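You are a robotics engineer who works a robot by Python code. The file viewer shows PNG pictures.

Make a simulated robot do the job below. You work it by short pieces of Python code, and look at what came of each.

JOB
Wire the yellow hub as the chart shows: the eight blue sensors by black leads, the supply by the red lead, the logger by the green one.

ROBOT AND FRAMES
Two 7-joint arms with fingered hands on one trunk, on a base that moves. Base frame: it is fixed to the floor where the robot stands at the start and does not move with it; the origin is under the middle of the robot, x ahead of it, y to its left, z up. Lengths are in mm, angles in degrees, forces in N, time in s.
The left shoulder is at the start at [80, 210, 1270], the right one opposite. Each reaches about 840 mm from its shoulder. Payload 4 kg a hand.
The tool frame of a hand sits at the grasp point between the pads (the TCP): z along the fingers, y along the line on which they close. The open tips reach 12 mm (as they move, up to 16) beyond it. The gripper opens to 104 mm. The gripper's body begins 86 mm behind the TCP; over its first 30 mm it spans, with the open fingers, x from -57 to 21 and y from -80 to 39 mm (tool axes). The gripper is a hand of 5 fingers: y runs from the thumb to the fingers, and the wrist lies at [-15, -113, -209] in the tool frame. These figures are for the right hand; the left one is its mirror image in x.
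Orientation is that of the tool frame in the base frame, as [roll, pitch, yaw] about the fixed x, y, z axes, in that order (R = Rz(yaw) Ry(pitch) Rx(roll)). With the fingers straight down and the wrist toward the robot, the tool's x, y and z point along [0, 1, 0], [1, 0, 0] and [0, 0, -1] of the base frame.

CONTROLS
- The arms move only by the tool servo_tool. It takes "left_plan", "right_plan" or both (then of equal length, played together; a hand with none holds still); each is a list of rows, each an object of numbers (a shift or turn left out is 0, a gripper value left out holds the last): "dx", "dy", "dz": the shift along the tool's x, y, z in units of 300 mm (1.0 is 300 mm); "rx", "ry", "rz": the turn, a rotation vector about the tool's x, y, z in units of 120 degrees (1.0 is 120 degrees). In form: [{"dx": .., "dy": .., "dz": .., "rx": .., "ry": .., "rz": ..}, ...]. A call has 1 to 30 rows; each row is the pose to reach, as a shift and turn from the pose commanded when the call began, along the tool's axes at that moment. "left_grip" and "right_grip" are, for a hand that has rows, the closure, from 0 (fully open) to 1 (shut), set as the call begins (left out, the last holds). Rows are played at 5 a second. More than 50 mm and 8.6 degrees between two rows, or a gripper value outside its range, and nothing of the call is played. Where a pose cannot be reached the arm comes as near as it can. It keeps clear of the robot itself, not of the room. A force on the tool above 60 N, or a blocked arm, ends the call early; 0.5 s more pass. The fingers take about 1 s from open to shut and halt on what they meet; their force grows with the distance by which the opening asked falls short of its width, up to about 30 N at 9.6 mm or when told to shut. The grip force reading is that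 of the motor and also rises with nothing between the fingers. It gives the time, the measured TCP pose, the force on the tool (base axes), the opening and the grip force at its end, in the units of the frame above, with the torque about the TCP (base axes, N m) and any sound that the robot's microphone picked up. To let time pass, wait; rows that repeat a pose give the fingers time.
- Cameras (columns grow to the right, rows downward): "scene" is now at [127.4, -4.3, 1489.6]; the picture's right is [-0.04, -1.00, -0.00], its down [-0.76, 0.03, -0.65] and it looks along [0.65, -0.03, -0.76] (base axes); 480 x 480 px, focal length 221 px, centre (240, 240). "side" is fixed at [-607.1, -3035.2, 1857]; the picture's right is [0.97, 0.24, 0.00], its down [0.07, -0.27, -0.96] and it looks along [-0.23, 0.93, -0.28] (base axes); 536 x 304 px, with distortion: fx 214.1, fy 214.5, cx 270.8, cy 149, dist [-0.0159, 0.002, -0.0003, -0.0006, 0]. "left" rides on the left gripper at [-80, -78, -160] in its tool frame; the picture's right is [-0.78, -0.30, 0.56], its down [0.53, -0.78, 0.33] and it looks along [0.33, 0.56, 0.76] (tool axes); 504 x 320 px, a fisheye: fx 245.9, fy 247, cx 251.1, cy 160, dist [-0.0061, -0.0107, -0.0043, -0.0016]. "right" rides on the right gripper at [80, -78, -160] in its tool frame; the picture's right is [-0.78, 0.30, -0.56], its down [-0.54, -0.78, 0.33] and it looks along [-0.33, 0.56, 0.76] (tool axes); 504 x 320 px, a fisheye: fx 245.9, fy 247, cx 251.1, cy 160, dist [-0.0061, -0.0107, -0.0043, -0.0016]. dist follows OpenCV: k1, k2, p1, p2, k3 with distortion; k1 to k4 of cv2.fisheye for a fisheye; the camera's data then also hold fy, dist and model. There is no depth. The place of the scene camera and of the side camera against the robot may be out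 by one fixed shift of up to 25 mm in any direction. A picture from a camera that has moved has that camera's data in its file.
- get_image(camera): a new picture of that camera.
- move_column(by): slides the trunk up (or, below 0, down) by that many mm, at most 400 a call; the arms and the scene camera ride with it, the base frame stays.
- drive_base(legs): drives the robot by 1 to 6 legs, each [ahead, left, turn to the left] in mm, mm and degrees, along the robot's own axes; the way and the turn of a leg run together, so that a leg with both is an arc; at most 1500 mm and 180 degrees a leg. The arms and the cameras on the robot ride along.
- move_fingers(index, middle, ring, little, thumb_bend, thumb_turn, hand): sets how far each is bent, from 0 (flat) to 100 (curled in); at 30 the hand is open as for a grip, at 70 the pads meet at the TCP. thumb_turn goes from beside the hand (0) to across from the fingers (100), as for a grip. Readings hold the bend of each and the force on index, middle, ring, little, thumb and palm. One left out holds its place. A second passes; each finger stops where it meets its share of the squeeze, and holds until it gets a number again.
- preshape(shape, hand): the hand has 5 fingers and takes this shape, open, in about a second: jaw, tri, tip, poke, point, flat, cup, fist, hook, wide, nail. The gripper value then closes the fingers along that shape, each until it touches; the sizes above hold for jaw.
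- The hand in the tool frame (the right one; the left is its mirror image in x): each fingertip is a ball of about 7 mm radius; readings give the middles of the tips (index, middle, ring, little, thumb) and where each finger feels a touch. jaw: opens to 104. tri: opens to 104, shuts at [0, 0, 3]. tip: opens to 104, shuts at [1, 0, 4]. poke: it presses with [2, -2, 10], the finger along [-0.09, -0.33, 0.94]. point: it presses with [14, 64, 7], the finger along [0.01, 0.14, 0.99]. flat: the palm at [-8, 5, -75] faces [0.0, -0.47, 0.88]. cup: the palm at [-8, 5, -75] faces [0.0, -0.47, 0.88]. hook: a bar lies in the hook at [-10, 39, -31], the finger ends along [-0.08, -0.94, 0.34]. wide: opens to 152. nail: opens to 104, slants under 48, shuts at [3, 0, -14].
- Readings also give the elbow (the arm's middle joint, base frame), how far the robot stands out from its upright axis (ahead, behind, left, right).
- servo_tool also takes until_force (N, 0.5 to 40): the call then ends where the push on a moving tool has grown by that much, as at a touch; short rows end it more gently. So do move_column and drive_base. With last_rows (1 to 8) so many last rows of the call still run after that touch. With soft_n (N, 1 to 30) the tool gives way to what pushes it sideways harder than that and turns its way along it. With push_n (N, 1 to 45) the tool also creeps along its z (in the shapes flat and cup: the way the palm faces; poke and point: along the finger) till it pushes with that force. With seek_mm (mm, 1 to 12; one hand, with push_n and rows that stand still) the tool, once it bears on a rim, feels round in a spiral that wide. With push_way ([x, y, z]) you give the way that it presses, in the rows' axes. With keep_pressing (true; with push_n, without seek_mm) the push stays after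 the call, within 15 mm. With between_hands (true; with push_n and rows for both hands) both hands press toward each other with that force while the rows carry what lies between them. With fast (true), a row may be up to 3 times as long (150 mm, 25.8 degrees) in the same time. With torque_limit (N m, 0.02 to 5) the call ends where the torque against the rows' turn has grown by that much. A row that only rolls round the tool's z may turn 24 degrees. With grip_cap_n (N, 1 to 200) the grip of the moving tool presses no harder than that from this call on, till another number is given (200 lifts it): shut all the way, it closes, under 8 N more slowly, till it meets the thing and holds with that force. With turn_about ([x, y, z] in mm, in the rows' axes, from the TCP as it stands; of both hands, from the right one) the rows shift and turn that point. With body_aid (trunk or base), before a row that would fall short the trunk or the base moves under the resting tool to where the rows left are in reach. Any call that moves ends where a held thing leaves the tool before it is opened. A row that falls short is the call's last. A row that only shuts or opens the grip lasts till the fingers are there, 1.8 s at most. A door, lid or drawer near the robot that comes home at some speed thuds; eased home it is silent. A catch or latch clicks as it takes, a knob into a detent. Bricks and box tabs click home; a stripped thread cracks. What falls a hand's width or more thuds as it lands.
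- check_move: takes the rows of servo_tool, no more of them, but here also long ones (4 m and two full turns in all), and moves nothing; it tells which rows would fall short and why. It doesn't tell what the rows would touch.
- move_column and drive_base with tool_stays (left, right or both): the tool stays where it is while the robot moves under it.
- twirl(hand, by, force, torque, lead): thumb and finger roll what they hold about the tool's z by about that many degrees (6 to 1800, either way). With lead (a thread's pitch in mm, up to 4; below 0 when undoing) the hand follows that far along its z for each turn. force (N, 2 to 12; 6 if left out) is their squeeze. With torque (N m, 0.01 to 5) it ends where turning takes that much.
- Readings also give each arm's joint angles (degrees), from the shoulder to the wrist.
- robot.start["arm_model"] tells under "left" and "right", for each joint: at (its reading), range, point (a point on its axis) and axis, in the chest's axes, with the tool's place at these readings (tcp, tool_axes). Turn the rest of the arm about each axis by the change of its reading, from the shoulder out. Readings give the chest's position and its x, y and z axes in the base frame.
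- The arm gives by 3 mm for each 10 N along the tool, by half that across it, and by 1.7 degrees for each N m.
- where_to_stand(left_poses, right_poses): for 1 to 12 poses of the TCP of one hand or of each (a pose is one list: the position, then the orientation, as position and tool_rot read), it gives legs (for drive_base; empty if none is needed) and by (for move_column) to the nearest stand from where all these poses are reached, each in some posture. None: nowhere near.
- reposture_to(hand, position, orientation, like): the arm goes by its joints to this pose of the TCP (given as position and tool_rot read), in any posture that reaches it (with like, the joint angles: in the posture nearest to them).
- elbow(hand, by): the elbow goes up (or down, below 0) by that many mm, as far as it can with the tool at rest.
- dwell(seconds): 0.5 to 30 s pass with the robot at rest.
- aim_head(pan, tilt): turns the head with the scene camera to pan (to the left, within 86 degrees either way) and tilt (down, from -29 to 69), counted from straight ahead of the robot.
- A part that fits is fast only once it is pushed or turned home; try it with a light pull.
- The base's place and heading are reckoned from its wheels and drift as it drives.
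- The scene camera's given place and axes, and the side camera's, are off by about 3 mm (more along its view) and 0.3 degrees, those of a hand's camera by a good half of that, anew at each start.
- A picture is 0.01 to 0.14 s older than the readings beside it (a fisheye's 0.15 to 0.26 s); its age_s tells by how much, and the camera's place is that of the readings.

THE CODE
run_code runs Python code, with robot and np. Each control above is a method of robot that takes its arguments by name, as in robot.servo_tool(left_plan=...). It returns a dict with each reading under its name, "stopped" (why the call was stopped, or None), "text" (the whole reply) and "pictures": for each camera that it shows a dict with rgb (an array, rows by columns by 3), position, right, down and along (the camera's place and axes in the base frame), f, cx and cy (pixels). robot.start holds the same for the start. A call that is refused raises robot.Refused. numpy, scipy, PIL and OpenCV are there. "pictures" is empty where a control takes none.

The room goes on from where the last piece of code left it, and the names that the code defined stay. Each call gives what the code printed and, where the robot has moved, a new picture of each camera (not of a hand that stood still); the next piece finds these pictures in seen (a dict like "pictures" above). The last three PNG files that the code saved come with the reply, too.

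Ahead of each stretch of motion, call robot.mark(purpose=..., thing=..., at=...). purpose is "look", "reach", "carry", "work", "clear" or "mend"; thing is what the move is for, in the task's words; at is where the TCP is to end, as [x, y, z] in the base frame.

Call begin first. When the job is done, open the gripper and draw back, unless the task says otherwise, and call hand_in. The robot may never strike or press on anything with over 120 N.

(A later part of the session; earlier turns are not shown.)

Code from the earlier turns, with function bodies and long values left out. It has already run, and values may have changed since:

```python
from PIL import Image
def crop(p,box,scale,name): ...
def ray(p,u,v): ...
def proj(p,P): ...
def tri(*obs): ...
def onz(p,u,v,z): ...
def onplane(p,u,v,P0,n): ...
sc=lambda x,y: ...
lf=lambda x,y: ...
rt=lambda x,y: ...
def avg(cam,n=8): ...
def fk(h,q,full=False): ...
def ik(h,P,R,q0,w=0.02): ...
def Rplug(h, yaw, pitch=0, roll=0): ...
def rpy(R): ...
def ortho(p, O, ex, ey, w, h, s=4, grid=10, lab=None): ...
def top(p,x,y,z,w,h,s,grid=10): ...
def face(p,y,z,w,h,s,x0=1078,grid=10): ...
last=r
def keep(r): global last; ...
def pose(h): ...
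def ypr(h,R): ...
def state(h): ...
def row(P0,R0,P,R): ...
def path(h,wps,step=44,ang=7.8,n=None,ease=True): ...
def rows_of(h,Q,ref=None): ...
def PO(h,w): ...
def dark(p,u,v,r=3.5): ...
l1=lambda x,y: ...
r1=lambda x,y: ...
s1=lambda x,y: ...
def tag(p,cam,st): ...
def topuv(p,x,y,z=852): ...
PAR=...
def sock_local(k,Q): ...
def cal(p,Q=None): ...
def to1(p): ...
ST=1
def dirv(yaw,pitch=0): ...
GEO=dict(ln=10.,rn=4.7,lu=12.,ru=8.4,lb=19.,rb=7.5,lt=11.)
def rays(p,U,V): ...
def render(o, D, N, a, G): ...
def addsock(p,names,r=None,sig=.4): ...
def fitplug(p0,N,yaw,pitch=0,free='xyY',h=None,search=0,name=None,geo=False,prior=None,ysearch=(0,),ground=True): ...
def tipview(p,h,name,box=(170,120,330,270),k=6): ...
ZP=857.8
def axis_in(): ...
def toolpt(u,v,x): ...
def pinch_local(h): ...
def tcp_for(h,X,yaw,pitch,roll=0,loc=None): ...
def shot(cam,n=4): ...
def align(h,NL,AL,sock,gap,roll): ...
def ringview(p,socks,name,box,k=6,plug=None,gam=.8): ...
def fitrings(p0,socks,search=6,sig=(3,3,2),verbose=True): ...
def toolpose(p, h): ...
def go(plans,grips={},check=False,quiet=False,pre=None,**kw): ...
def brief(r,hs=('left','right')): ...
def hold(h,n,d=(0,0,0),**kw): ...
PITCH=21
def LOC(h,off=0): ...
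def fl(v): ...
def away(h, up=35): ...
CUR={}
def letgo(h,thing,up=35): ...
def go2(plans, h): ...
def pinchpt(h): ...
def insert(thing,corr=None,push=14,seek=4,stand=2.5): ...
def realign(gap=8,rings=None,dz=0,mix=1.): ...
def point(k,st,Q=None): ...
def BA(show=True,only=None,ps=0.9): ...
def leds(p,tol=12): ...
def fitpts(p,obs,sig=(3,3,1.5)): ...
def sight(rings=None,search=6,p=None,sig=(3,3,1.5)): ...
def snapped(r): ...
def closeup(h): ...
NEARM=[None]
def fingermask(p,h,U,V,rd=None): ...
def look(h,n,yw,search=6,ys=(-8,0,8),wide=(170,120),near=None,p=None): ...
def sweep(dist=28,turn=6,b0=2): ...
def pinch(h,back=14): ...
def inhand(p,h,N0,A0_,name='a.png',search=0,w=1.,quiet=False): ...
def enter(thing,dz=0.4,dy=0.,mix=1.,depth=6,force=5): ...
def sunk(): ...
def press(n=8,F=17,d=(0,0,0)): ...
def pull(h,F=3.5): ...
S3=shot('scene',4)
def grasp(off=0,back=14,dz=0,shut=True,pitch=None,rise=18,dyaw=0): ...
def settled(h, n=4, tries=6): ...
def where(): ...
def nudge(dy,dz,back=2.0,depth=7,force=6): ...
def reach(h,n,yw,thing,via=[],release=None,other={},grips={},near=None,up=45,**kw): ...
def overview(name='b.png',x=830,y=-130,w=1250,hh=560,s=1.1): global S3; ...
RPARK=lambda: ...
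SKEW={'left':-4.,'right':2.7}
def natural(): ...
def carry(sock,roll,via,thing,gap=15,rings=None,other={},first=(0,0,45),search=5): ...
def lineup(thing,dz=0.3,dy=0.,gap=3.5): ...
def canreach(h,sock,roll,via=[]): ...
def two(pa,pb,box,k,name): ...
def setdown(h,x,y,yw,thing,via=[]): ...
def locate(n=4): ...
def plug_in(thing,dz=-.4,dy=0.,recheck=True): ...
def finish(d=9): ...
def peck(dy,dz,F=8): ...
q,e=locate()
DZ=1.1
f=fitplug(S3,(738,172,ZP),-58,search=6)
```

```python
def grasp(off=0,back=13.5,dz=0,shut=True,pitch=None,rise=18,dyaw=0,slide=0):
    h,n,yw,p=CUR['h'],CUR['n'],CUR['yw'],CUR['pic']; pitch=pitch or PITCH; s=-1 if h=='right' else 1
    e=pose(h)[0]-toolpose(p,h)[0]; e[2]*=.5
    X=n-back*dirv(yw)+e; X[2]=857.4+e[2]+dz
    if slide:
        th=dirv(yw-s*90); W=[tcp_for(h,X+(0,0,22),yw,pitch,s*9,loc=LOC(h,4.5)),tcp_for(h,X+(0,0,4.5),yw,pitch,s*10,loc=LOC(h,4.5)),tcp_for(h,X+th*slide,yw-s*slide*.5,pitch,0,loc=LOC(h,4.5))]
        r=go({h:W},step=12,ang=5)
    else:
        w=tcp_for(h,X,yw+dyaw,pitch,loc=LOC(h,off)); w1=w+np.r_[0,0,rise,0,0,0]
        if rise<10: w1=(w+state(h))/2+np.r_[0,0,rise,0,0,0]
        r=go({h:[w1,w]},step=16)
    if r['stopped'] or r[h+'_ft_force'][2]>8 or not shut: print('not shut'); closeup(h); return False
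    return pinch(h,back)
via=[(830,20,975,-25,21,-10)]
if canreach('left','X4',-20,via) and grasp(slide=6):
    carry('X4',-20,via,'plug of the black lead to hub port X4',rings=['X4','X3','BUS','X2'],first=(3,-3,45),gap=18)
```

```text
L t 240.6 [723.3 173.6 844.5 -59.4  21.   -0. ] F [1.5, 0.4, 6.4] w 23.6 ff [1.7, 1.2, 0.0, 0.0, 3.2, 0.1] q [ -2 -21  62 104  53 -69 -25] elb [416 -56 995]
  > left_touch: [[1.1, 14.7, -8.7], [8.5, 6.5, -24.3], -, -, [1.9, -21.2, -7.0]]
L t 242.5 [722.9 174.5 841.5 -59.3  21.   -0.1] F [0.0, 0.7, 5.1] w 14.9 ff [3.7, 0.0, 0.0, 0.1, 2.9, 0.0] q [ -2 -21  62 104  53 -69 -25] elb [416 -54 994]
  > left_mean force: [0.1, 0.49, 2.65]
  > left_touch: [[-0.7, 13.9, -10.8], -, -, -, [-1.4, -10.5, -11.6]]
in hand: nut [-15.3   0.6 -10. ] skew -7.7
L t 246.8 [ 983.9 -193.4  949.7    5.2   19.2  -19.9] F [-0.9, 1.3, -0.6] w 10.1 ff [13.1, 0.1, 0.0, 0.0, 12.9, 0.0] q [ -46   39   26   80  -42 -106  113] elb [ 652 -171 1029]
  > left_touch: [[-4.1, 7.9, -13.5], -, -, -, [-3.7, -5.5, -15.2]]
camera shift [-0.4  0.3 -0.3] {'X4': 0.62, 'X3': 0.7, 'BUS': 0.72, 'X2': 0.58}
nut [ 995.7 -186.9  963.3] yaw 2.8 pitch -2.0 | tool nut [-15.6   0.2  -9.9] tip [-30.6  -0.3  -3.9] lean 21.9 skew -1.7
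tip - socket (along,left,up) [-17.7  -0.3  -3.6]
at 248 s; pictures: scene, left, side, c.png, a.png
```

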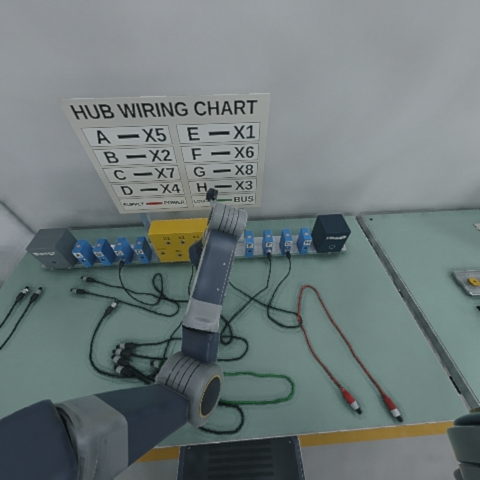

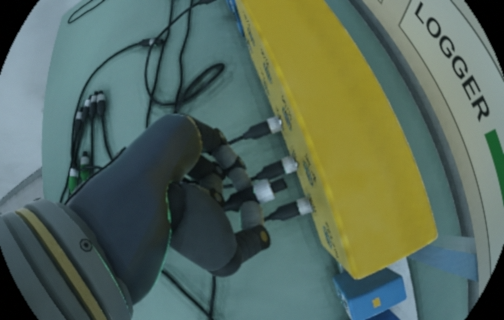

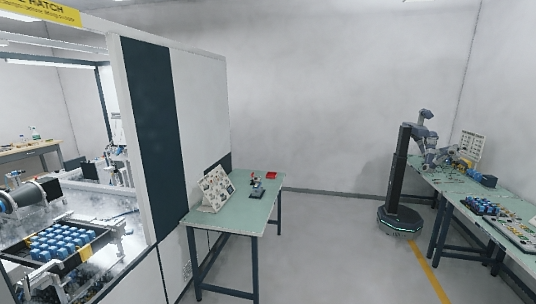

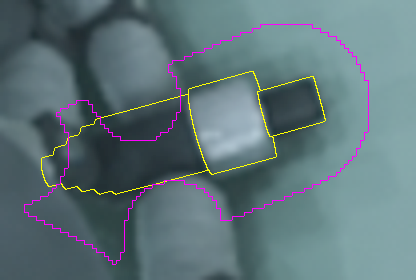

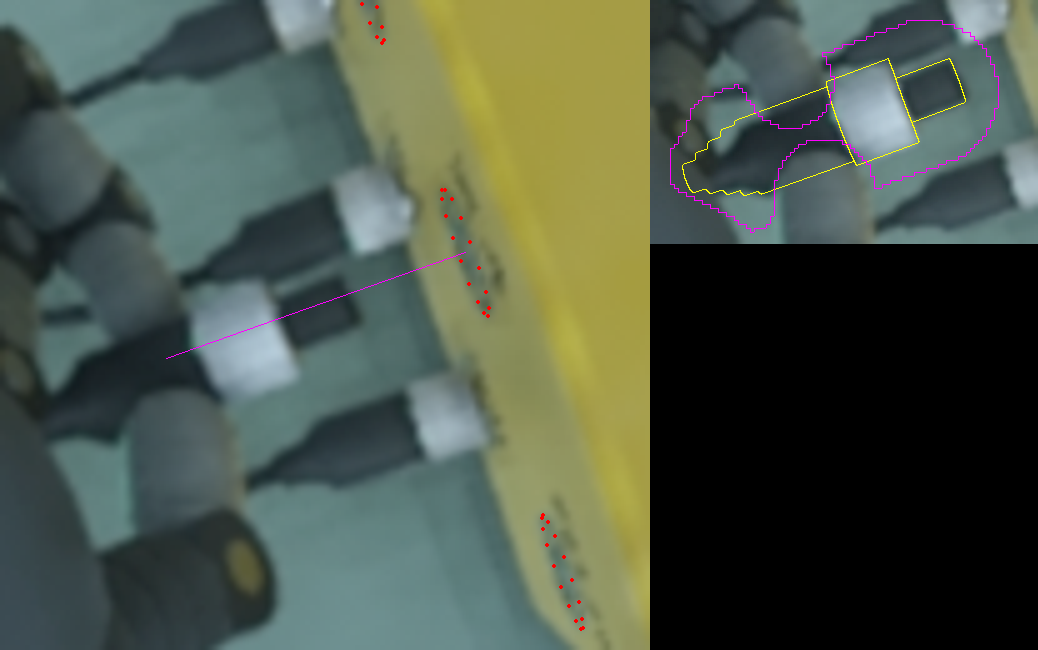

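```python
print(plug_in('plug into hub port X4',dz=DZ)); overview()
```

```text
L t 249.0 [ 996.3 -191.6  953.6    3.3   21.4  -20.1] F [0.0, 0.4, -0.5] w 10.2 ff [11.1, 0.0, 0.1, 0.1, 10.8, 0.0] q [ -45   39   26   80  -41 -103  112] elb [ 651 -170 1027]
  > left_touch: [[-3.7, 7.9, -13.9], -, -, -, [-2.9, -6.9, -15.8]]
camera shift [0.6 0.8 0.4] {'X4': 0.53, 'X3': 0.49, 'BUS': 0.53, 'X2': 0.52}
after line-up [-5.4 -0.1  2.1]
L t 251.4 [1007.8 -191.5  953.     3.2   21.7  -19.9] F [-3.9, 1.3, -1.4] w 10.1 ff [24.3, 0.0, 0.0, 0.0, 23.3, 0.0] q [ -43   41   26   77  -42 -102  112] elb [ 658 -171 1028]
  > left_mean force: [-2.3, -0.03, -0.34]
  > left_touch: [[-3.0, 8.6, -12.7], -, -, -, [-4.2, -6.6, -12.7]]
nose at (depth,left,up) [ 5.8  0.4 -0.3]
L t 253.2 [1011.5 -190.9  953.3    3.5   21.2  -19.9] F [-19.4, 0.5, -0.3] w 10.2 ff [27.6, 0.0, 0.0, 0.1, 26.9, 0.0] q [ -42   42   26   75  -42 -101  112] elb [ 666 -171 1035]
  > left_mean force: [-14.95, 0.47, -0.54]
  > left_touch: [[-2.0, 9.8, -13.0], -, -, -, [-1.8, -4.6, -13.4]]
nose at (depth,left,up) [ 9.6  0.9 -0.2]
nose at (depth,left,up) [ 9.6  0.9 -0.2]
False
at 253 s; pictures: scene, right, left, side, a.png, b.png
```

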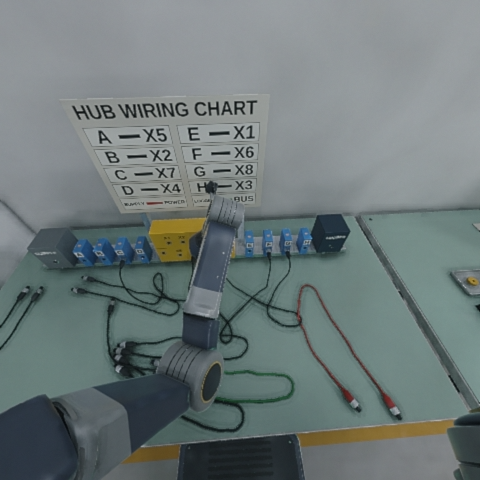

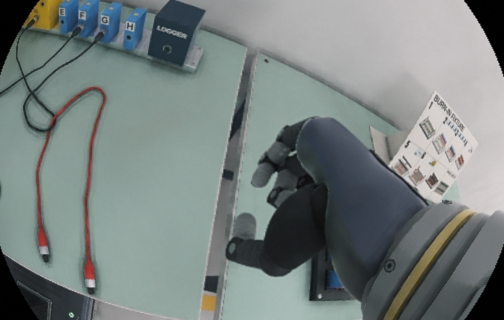

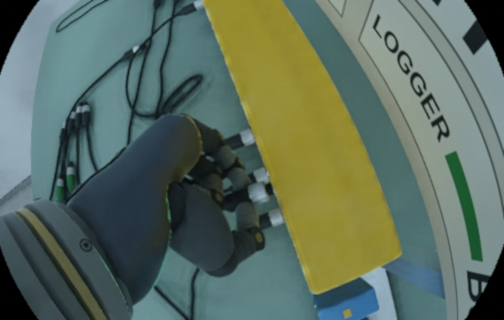

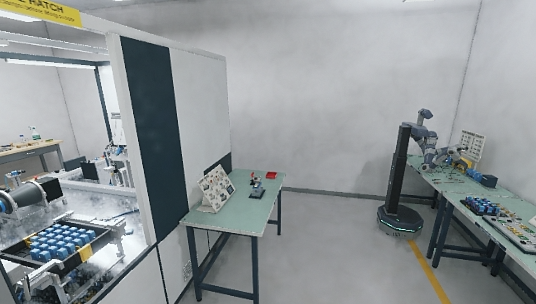

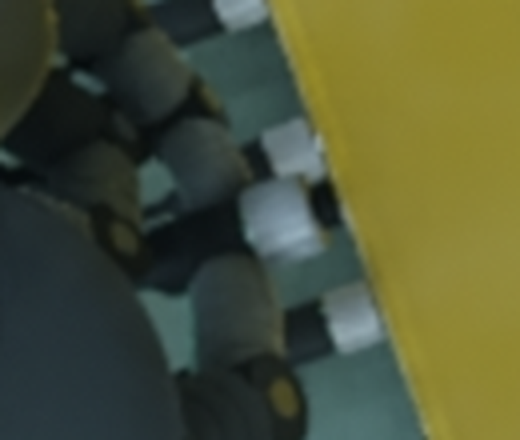

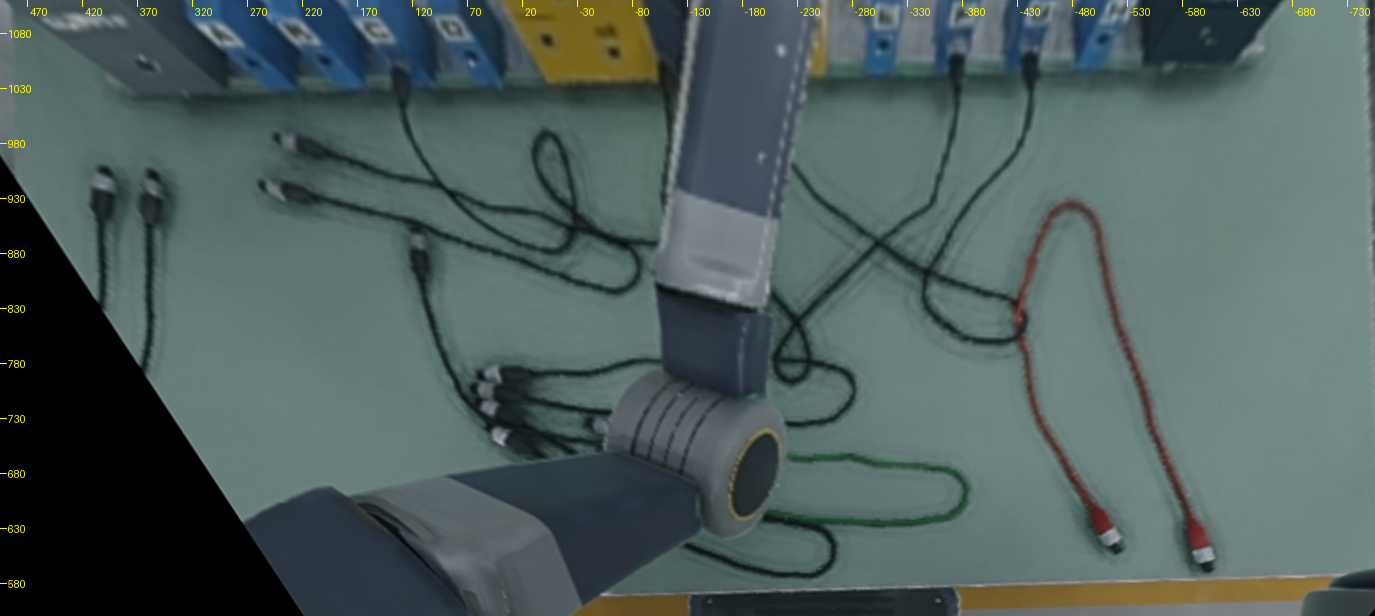

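```python
def seated_fit(depth=5):
    h,sock=CUR['h'],CUR['sock']; p=shot(h,6); ax=axis_in(); ey=np.cross([0,0,1],ax)
    g=GEO['ln']; GEO['ln']=g-depth; P,R=toolpose(p,h); A=CUR['AL2']; N=CUR['NL2']-3*A
    NEARM[0]=(P+R@N,R@A,11); NL,AL=inhand(p,h,N,A,name='a.png',w=.5); GEO['ln']=g; NEARM[0]=None
    uv=proj(cal(p),P+R@NL); crop(p,(int(uv[0]-35),int(uv[1]-30),int(uv[0]+35),int(uv[1]+40)),10,'b.png'); return p
p=seated_fit(4); print(last['left_wrist_torque'])
```

```text
nut [1017.1 -183.4  964.6] yaw -1.6 pitch -16.8 | tool nut [ -9.    2.2 -10.1] tip [-21.6   2.5   0. ] lean 38.9 skew 1.3
[-0.05, -0.21, 0.13]
at 253 s; pictures: a.png, b.png
```

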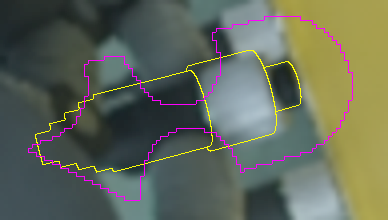

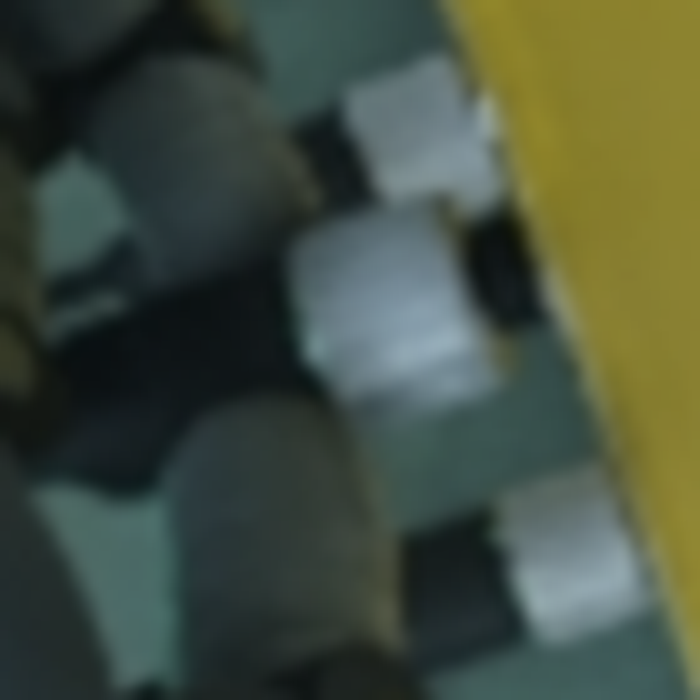

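```python
CUR['pull']=0; press(7,26,d=[(0,0,1.),(0,0,1.7)]); closeup('left')
```

```text
L t 254.8 [1018.1 -190.2  955.1    3.7   20.9  -19.9] F [-23.4, 0.4, -1.3] w 10.2 ff [28.8, 0.0, 0.0, 0.0, 28.9, 0.0] q [ -42   43   26   73  -42 -101  112] elb [ 673 -174 1042]
  > left_mean force: [-19.59, 0.62, -0.58]
  > left_touch: [[-3.4, 9.4, -13.2], -, -, -, [0.4, -5.3, -13.6]]
  > heard: snap
nose at (depth,left,up) [16.2  1.5  1.5]
L t 256.1 [1014.  -190.3  953.4    3.1   21.6  -20. ] F [5.5, -0.3, -0.4] w 9.5 ff [24.9, 0.0, 0.1, 0.0, 25.3, 0.1] q [ -43   42   26   76  -42 -101  112] elb [ 664 -172 1035]
  > left_mean force: [4.54, 0.1, -0.03]
  > left_touch: [[-2.9, 8.7, -13.0], -, -, -, [-2.5, -5.9, -13.8]]
pull 4.5 N, gave 4.2 mm of 17.3
at 256 s; pictures: scene, right, side, a.png
```

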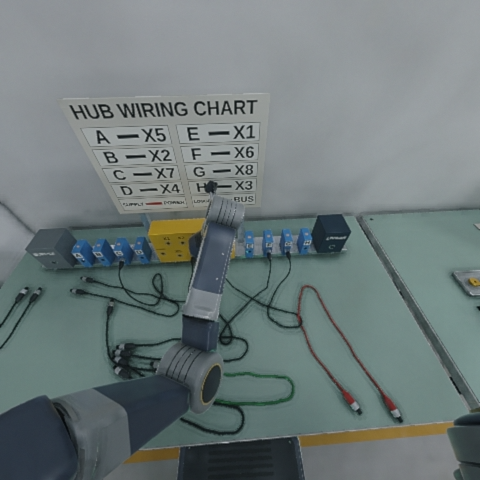

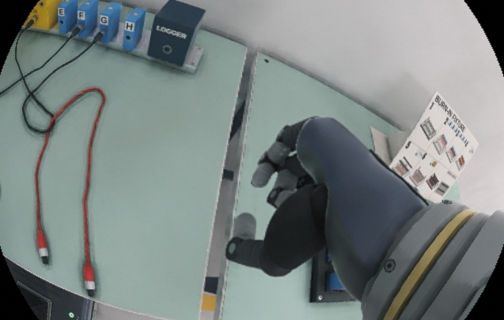

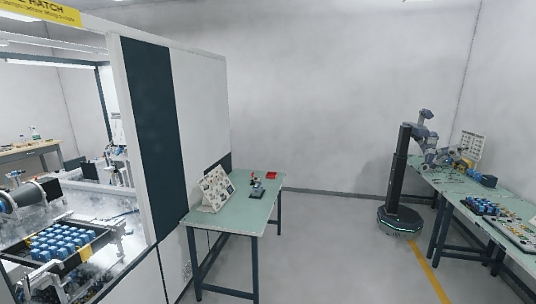

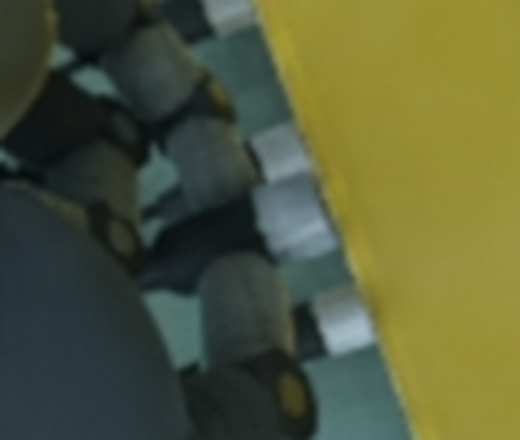

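```python
def finish(d=9):
    CUR['pull']=0; press(9,25,d=[(0,0,.3),(0,0,.8),(0,0,1.3),(0,0,1.6)])
    closeup(CUR['h']); return CUR['pull']>1.5
f=fitplug(S3,(890,113,ZP),5,search=6); print(f)
reach('left',f[0],5,'other plug of the black lead (for sensor D)',via=[(925,-60,985,3,21,-10)],release='left',near=15)
overview()
```

```text
(array([888.5, 115. , 857.8]), 5.6598390561192975, 0.0)
L t 259.2 [868.1 114.8 889.5   5.1  20.7  -0.1] F [0.0, 0.4, 1.0] w 23.4 ff [0.0, 0.1, 0.1, 0.0, 0.0, 0.0] q [-27   0  34 108 -36 -86  90] elb [510 -41 971]
plug (array([887.6, 117.8, 857.8]), 3.0721447440453247, 0.0)
at 259 s; pictures: scene, left, side, a.png, b.png
```

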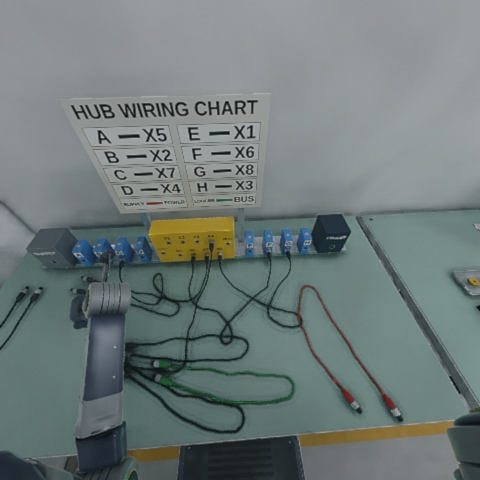

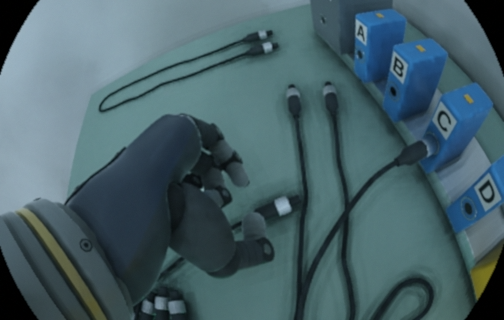

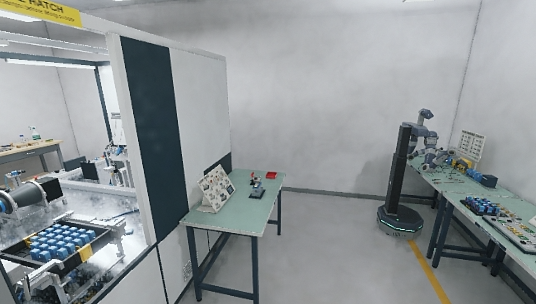

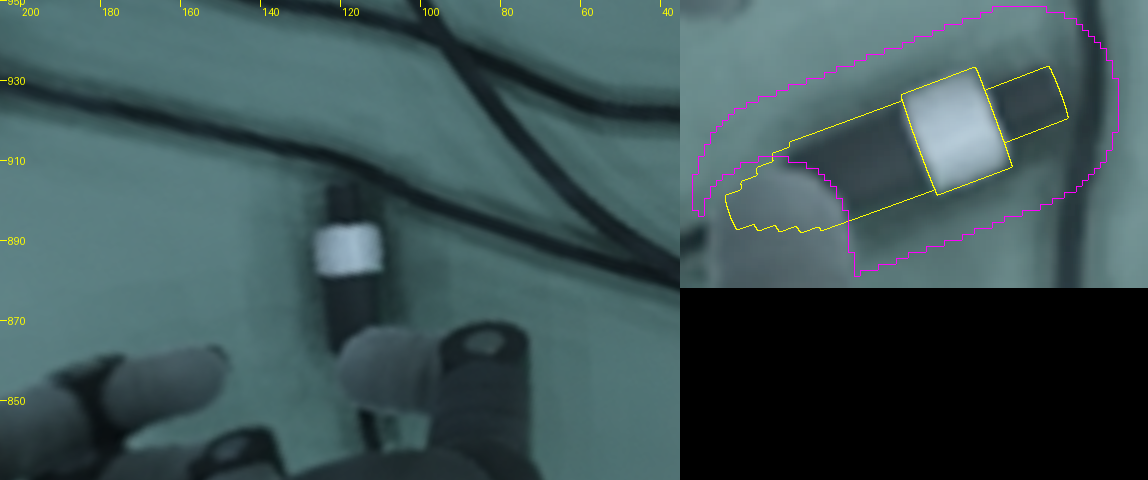

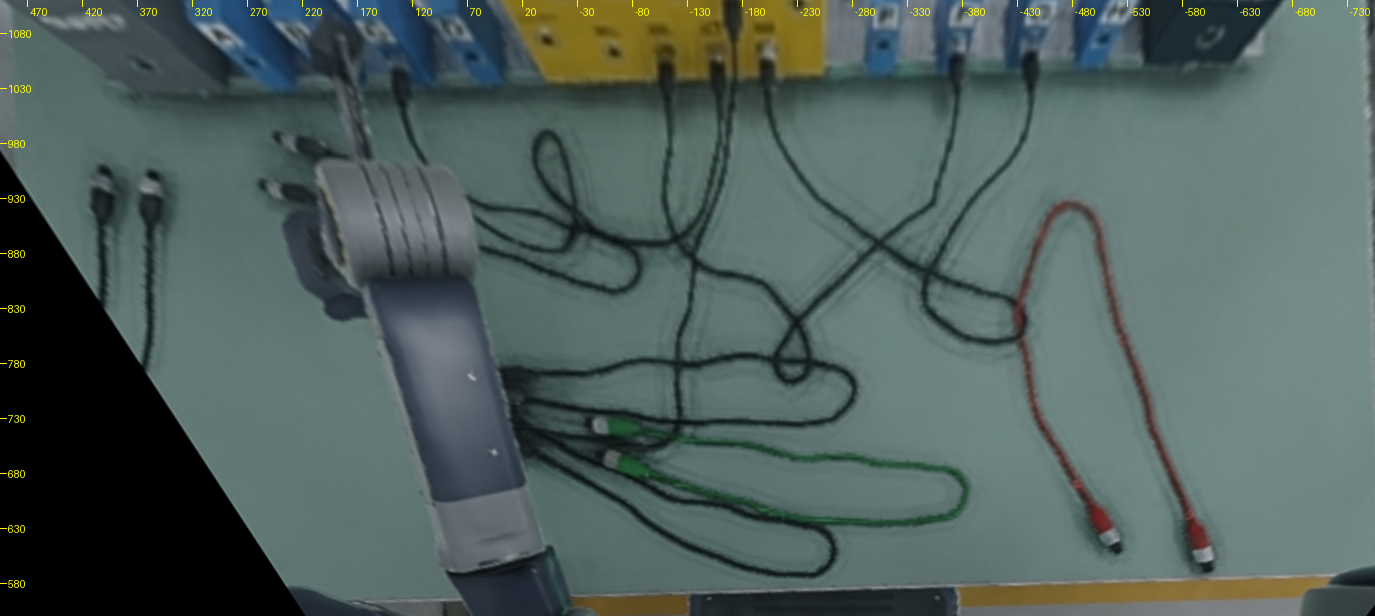

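```python
via=[(880,108,1010,3,33,-6)]
if canreach('left','D',-8,via) and grasp():
    carry('D',-8,via,'plug of the black lead to sensor D',first=(0,0,55))
overview()
```

```text
L t 260.6 [876.3 116.1 843.7   3.1  20.9   0. ] F [-0.1, -0.2, 0.9] w 23.4 ff [0.0, 0.0, 0.1, 0.1, 0.7, 0.0] q [-26  -2  33 100 -35 -77  94] elb [500 -36 970]
  > left_touch: [-, -, -, -, [1.1, -22.2, -8.0]]
L t 263.3 [876.7 116.3 843.5   3.1  20.9   0. ] F [-0.2, -0.6, 2.3] w 10.4 ff [6.4, 0.0, 0.0, 0.0, 6.5, 0.0] q [-26  -2  33 100 -35 -77  94] elb [500 -36 970]
  > left_mean force: [0.17, 0.15, 2.99]
  > left_touch: [[-2.6, 8.0, -12.9], -, -, -, [-2.3, -8.7, -13.9]]
in hand: nut [-16.   -1.2  -9.8] skew -6.9
L t 266.6 [981.2  41.3 885.7   4.9  20.5  -7.7] F [-0.3, 0.2, -0.4] w 8.5 ff [15.5, 0.0, 0.1, 0.0, 15.0, 0.0] q [-24  23  29  87 -40 -87  93] elb [618 -89 985]
  > left_touch: [[-3.2, 5.5, -14.2], -, -, -, [-4.5, -8.6, -16.2]]
camera shift [ 1.  -1.1  0.8] ['lB', 'lC', 'lD'] rms px 0.21
nut [994.4  40.4 902.3] yaw 4.8 pitch -0.5 | tool nut [-16.6  -1.4  -9.5] tip [-31.7  -1.4  -3.7] lean 21.1 skew -0.0
tip - socket (along,left,up) [-13.4   0.3  -1.3]
at 267 s; pictures: scene, left, side, c.png, a.png, b.png
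```

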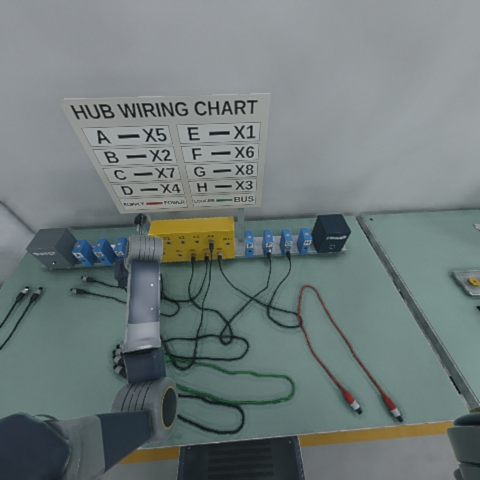

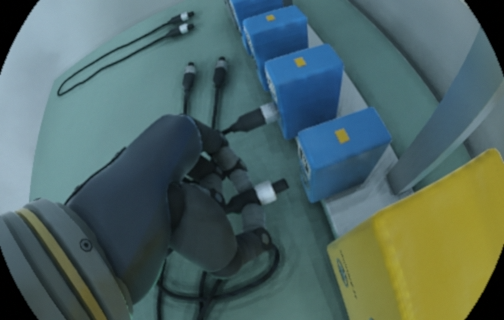

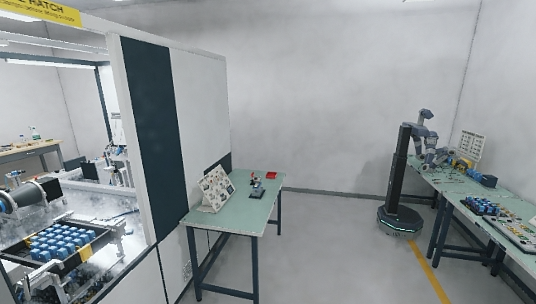

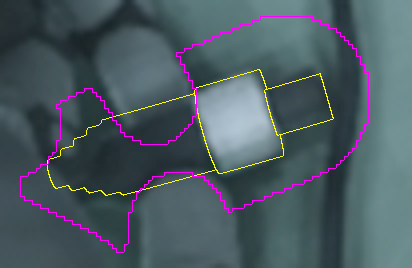

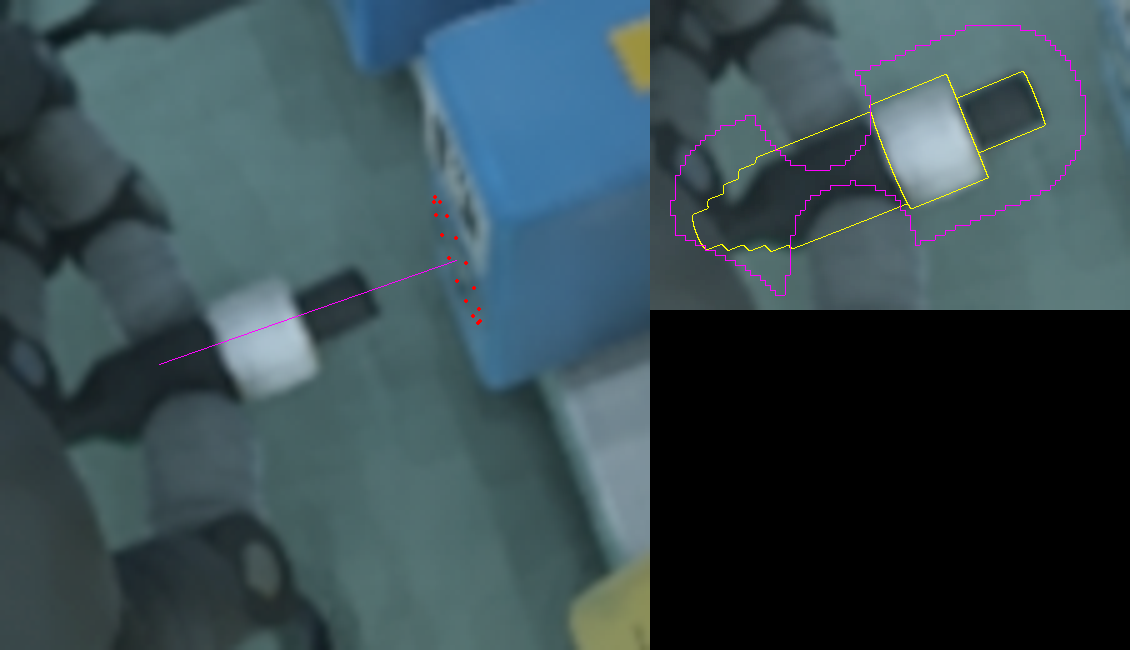

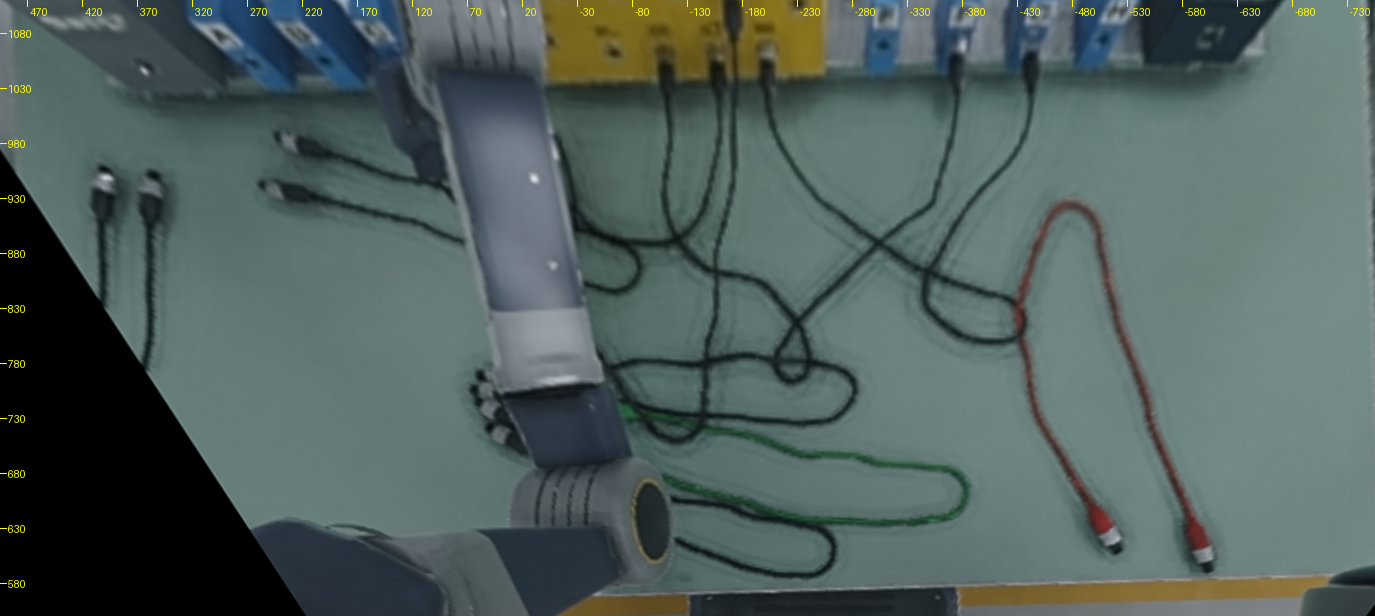

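```python
def bias(k=None):
    q=cal(CUR['pic']); d=point(CUR['sock'],ST)-q['position']; d/=np.linalg.norm(d); ey=np.cross([0,0,1],axis_in()); k=DZ if k is None else k
    return dict(dy=float(-k*(d@ey)),dz=float(-k*d[2]))
print(bias(1.2)); print(plug_in('plug into sensor D',**bias(1.2)))
```

```text
{'dy': -0.365679607472595, 'dz': 1.1357408900303159}
L t 267.9 [990.3  41.8 888.7   1.8  21.2  -7.9] F [-0.3, -0.3, 0.4] w 8.5 ff [12.0, 0.1, 0.1, 0.0, 11.9, 0.1] q [-23  23  29  86 -39 -85  90] elb [621 -92 988]
  > left_touch: [[-4.5, 6.8, -13.4], -, -, -, [-3.3, -7.4, -14.0]]
camera shift [0.2 0.3 0.4] ['lB', 'lC', 'lD'] rms px 0.08
after line-up [-4.9  0.5  0.5]
L t 269.7 [1000.6   39.6  889.4    1.9   21.3   -8. ] F [-4.3, 0.3, -1.0] w 8.4 ff [25.3, 0.0, 0.0, 0.1, 24.5, 0.0] q [-22  25  29  84 -40 -84  90] elb [630 -90 992]
  > left_mean force: [-2.59, 0.19, -0.27]
  > left_touch: [[-3.6, 6.5, -13.5], -, -, -, [-3.8, -7.2, -15.3]]
nose at (depth,left,up) [ 5.8 -2.9  1.7]
L t 271.7 [1008.    43.8  889.9    2.4   21.    -7.9] F [-22.8, -1.8, -0.7] w 8.4 ff [27.3, 0.0, 0.0, 0.0, 29.2, 0.1] q [-21  28  28  80 -41 -84  90] elb [645 -91 998]
  > left_mean force: [-19.64, -1.41, -0.42]
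  > left_touch: [[-2.9, 7.7, -12.9], -, -, -, [-0.8, -8.1, -13.9]]
  > heard: snap
nose at (depth,left,up) [13.4  1.3  2. ]
L t 272.9 [1006.1   41.   891.2    1.8   21.3   -8. ] F [6.4, 1.6, -1.5] w 8.0 ff [25.9, 0.0, 0.1, 0.0, 23.4, 0.0] q [-22  26  28  84 -40 -84  90] elb [638 -91 994]
  > left_mean force: [4.81, 2.03, -0.71]
  > left_touch: [[-4.6, 7.6, -12.0], -, -, -, [-2.7, -8.2, -13.8]]
pull 4.9 N, gave 2.0 mm of 17.0
True
at 273 s; pictures: scene, left, side, a.png
```

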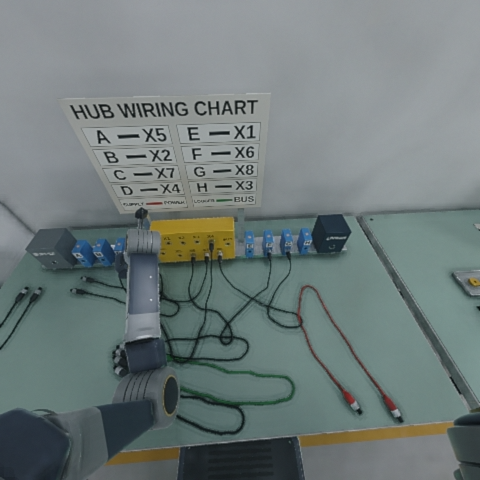

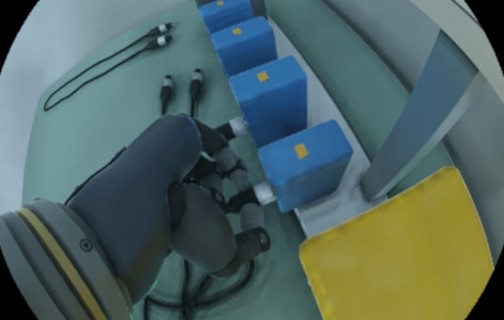

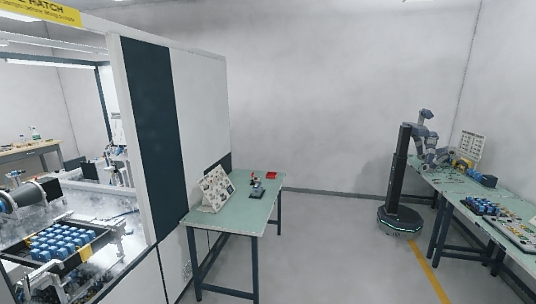

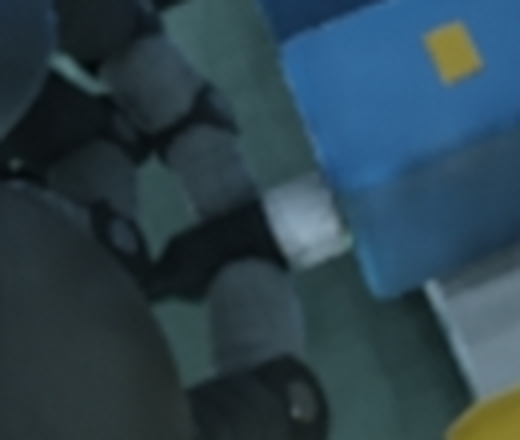

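```python
def ikchk(h,w,base,q0):
    P=np.array(w[:3])-(base[0],base[1],1270); q,e=ik(h,P,Rplug(h,*w[3:]),np.array(q0,float)); pts=fk(h,q,True)[2]
    return np.round(q).astype(int),round(float(e),1),int(np.linalg.norm(pts[5]-pts[1]))
def sockpose(h,s,roll):
    s_=1 if h=='right' else -1; k=np.radians(SKEW[h]); le=np.radians(PITCH); A=np.array([s_*np.cos(le)*np.cos(k),np.cos(le)*np.sin(k),np.sin(le)])
    return align(h,LOC(h)+14*A,A,s,-20,roll)
for base in[(480,30),(490,70)]:
    print(base)
    for nm,w in [('L1n',tcp_for('right',(935,238,857),72,21)),('L1f',tcp_for('right',(978,226,857),70,21)),('L4',tcp_for('right',(705,35,857),55,21))]+[(s,sockpose('right',s,ro)) for s,ro in[('X5',-17),('A',40),('X3',-17),('H',0),('X1',-17),('E',-5)]]:
        print(' ',nm,*ikchk('right',w,base,[-20,40,-30,70,-10,-90,110]))
    for nm,w in [('L8',tcp_for('left',(930,365,857),0,21))]+[(s,sockpose('left',s,ro)) for s,ro in[('X2',-20),('B',-5)]]:
        print(' ',nm,*ikchk('left',w,base,[-20,40,-30,70,-10,-90,110]))
```

```text
(480, 30)
  L1n [-34  38 -43  59 -14 -71 102] 0.0 503
  L1f [-32  41 -41  53 -12 -67 101] 0.0 520
  L4 [-44 -17 -34 109 -51 -91 116] 0.0 315
  X5 [ -15   36  -37   60  -34 -110  126] 0.0 500
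  A [-40  52 -16  42   0 -80 151] 0.0 545
  X3 [  -4   33  -36   77  -41 -112  110] 0.0 445
  H [ 37  31 -14  70 -18 -67  72] 0.0 469
  X1 [ -29   38  -14   64  -50 -112  113] 0.0 486
  E [ 14  21 -18  83 -36 -83  94] 0.0 422
  L8 [  8   2  -5  96 -37 -78  95] 0.0 372
  X2 [ -40   62  -19   36   -7 -103  152] 0.0 557
  B [  -9   31  -25   74  -25 -107  127] 0.0 455
(490, 70)
  L1n [-27  30 -45  70 -16 -72  99] 0.0 470
  L1f [-25  34 -43  64 -14 -69  97] 0.0 487
  L4 [-48 -27 -28 115 -54 -85 116] 0.0 290
  X5 [  -9   30  -36   68  -39 -108  121] 0.0 474
  A [-35  45 -17  56   0 -85 149] 0.0 512
  X3 [   0   28  -33   83  -45 -108  104] 0.0 421
  H [ 42  34 -14  66 -15 -64  67] 0.0 480
  X1 [ -22   33  -19   73  -50 -112  110] 0.0 457
  E [ 18  19 -14  85 -35 -79  88] 0.0 415
  L8 [  3   1  -8  98 -39 -83 102] 0.0 365
  X2 [-45  69 -19  23  -5 -98 156] 0.0 579
  B [ -15   33  -26   71  -24 -109  132] 0.0 464
at 273 s; pictures: none, as the robot has not moved
```

```python
import inspect, time
print(pose('left'), pose('right'))
print(PAR)
```

```text
(array([1006.1,   41. ,  891.2]), array([[-0.9, -0. ,  0.4],
       [-0.1,  1. , -0.1],
       [-0.4, -0.1, -0.9]])) (array([ 719.3, -736.2, 1061.2]), array([[ 0.2,  1. ,  0. ],
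       [ 1. , -0.2,  0.2],
       [ 0.2, -0. , -1. ]]))
crop (p, box, scale, name)
ray (p, u, v)
proj (p, P)
tri (*obs)
onz (p, u, v, z)
onplane (p, u, v, P0, n)
sc (x, y)
lf (x, y)
rt (x, y)
avg (cam, n=8)
fk (h, q, full=False)
ik (h, P, R, q0, w=0.02)
Rplug (h, yaw, pitch=0, roll=0)
rpy (R)
ortho (p, O, ex, ey, w, h, s=4, grid=10, lab=None)
top (p, x, y, z, w, h, s, grid=10)
face (p, y, z, w, h, s, x0=1078, grid=10)
keep (r)
pose (h)
ypr (h, R)
state (h)
row (P0, R0, P, R)
path (h, wps, step=44, ang=7.8, n=None, ease=True)
rows_of (h, Q, ref=None)
brief (r, hs=('left', 'right'))
go (plans, grips={}, check=False, quiet=False, pre=None, **kw)
PO (h, w)
dark (p, u, v, r=3.5)
l1 (x, y)
r1 (x, y)
s1 (x, y)
tag (p, cam, st)
topuv (p, x, y, z=852)
sock_local (k, Q)
point (k, st, Q=None)
cal (p, Q=None)
BA (show=True, only=None, ps=0.9)
to1 (p)
dirv (yaw, pitch=0)
shot (cam, n=4)
rays (p, U, V)
render (o, D, N, a, G)
fingermask (p, h, U, V, rd=None)
fitplug (p0, N, yaw, pitch=0, free='xyY', h=None, search=0, name=None, geo=False, prior=None, ysearch=(0,), ground=True)
addsock (p, names, r=None, sig=0.4)
tipview (p, h, name, box=(170, 120, 330, 270), k=6)
axis_in ()
toolpt (u, v, x)
pinch_local (h)
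tcp_for (h, X, yaw, pitch, roll=0, loc=None)
hold (h, n, d=(0, 0, 0), **kw)
inhand (p, h, N0, A0_, name='a.png', search=0, w=1.0, quiet=False)
align (h, NL, AL, sock, gap, roll)
ringview (p, socks, name, box, k=6, plug=None, gam=0.8)
fitrings (p0, socks, search=6, sig=(3, 3, 2), verbose=True)
toolpose (p, h)
LOC (h, off=0)
fl (v)
away (h, up=35)
look (h, n, yw, search=6, ys=(-8, 0, 8), wide=(170, 120), near=None, p=None)
letgo (h, thing, up=35)
grasp (off=0, back=13.5, dz=0, shut=True, pitch=None, rise=18, dyaw=0, slide=0)
pinch (h, back=14)
carry (sock, roll, via, thing, gap=15, rings=None, other={}, first=(0, 0, 45), search=5)
go2 (plans, h)
sight (rings=None, search=6, p=None, sig=(3, 3, 1.5))
pinchpt (h)
pull (h, F=3.5)
insert (thing, corr=None, push=14, seek=4, stand=2.5)
realign (gap=8, rings=None, dz=0, mix=1.0)
_point (k, st, Q=None)
leds (p, tol=12)
fitpts (p, obs, sig=(3, 3, 1.5))
snapped (r)
closeup (h)
_fitplug (p0, N, yaw, pitch=0, free='xyY', h=None, search=0, name=None, geo=False, prior=None, ysearch=(0,), ground=True)
_fm (p, h, U, V, rd=None)
sweep (dist=28, turn=6, b0=2)
enter (thing, dz=0.4, dy=0.0, mix=1.0, depth=6, force=5)
sunk ()
press (n=8, F=17, d=(0, 0, 0))
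plug_in (thing, dz=-0.4, dy=0.0, recheck=True)
settled (h, n=4, tries=6)
where ()
nudge (dy, dz, back=2.0, depth=7, force=6)
finish (d=9)
overview (name='b.png', x=830, y=-130, w=1250, hh=560, s=1.1)
RPARK ()
natural ()
lineup (thing, dz=0.3, dy=0.0, gap=3.5)
canreach (h, sock, roll, via=[])
two (pa, pb, box, k, name)
setdown (h, x, y, yw, thing, via=[])
locate (n=4)
peck (dy, dz, F=8)
seated_fit (depth=5)
bias (k=None)
ikchk (h, w, base, q0)
sockpose (h, s, roll)
{'c_left': array([ 1.7,  1. ,  3.8, -0.3,  0.1,  0.1]), 'c_right': array([-0. , -0.9, -1. , -0.1,  0.3,  0.2]), 'c_scene': array([ 0.1,  0. ,  1.1, -0. , -0.1,  0.2]), 'shift': array([  8.4,  -4.1, -13.1]), 's0': array([ 6. , -1.7, -0.1]), 'plane': array([1028.2,    1.5]), 'znut': array([858.]), 'pan': array([-131.7,  903.5,   61.9,  173.5,   42.8,   62.7]), 'POWER': array([103.9, 918.4]), 'BUS': array([-103.8,  948.6]), 'SUP': array([449.2, 904.2]), 'LOG': array([-448.6,  904. ]), 'dz': array([ 0.2,  0.2, -0.1]), 'hub': array([74.7, 53.5]), 'n2a': array([778.8,  57.7]), 'n4a': array([651.8,  99.9]), 'n3a': array([ 787.1, -358.1]), 'n6a': array([ 981.4, -344.1]), 'n6b': array([ 930. , -325.1]), 'nga': array([721.4, -59.9]), 'n7b': array([ 819.6, -505.7]), 'led': array([23.2, -0.1, 45.3])}
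at 273 s; pictures: none, as the robot has not moved
```

```python
overview()
p=shot('side',2); Image.fromarray(p['rgb']).resize((1072,608),Image.BICUBIC).save('a.png')
Image.fromarray(S3['rgb']).resize((960,960),Image.BICUBIC).save('c.png')
print(state('left'),state('right'))
```

```text
[1006.1   41.   891.2    1.8   21.3   -8. ] [ 719.3 -736.2 1061.2   79.5    9.8    0.1]
at 273 s; pictures: b.png, a.png, c.png
```

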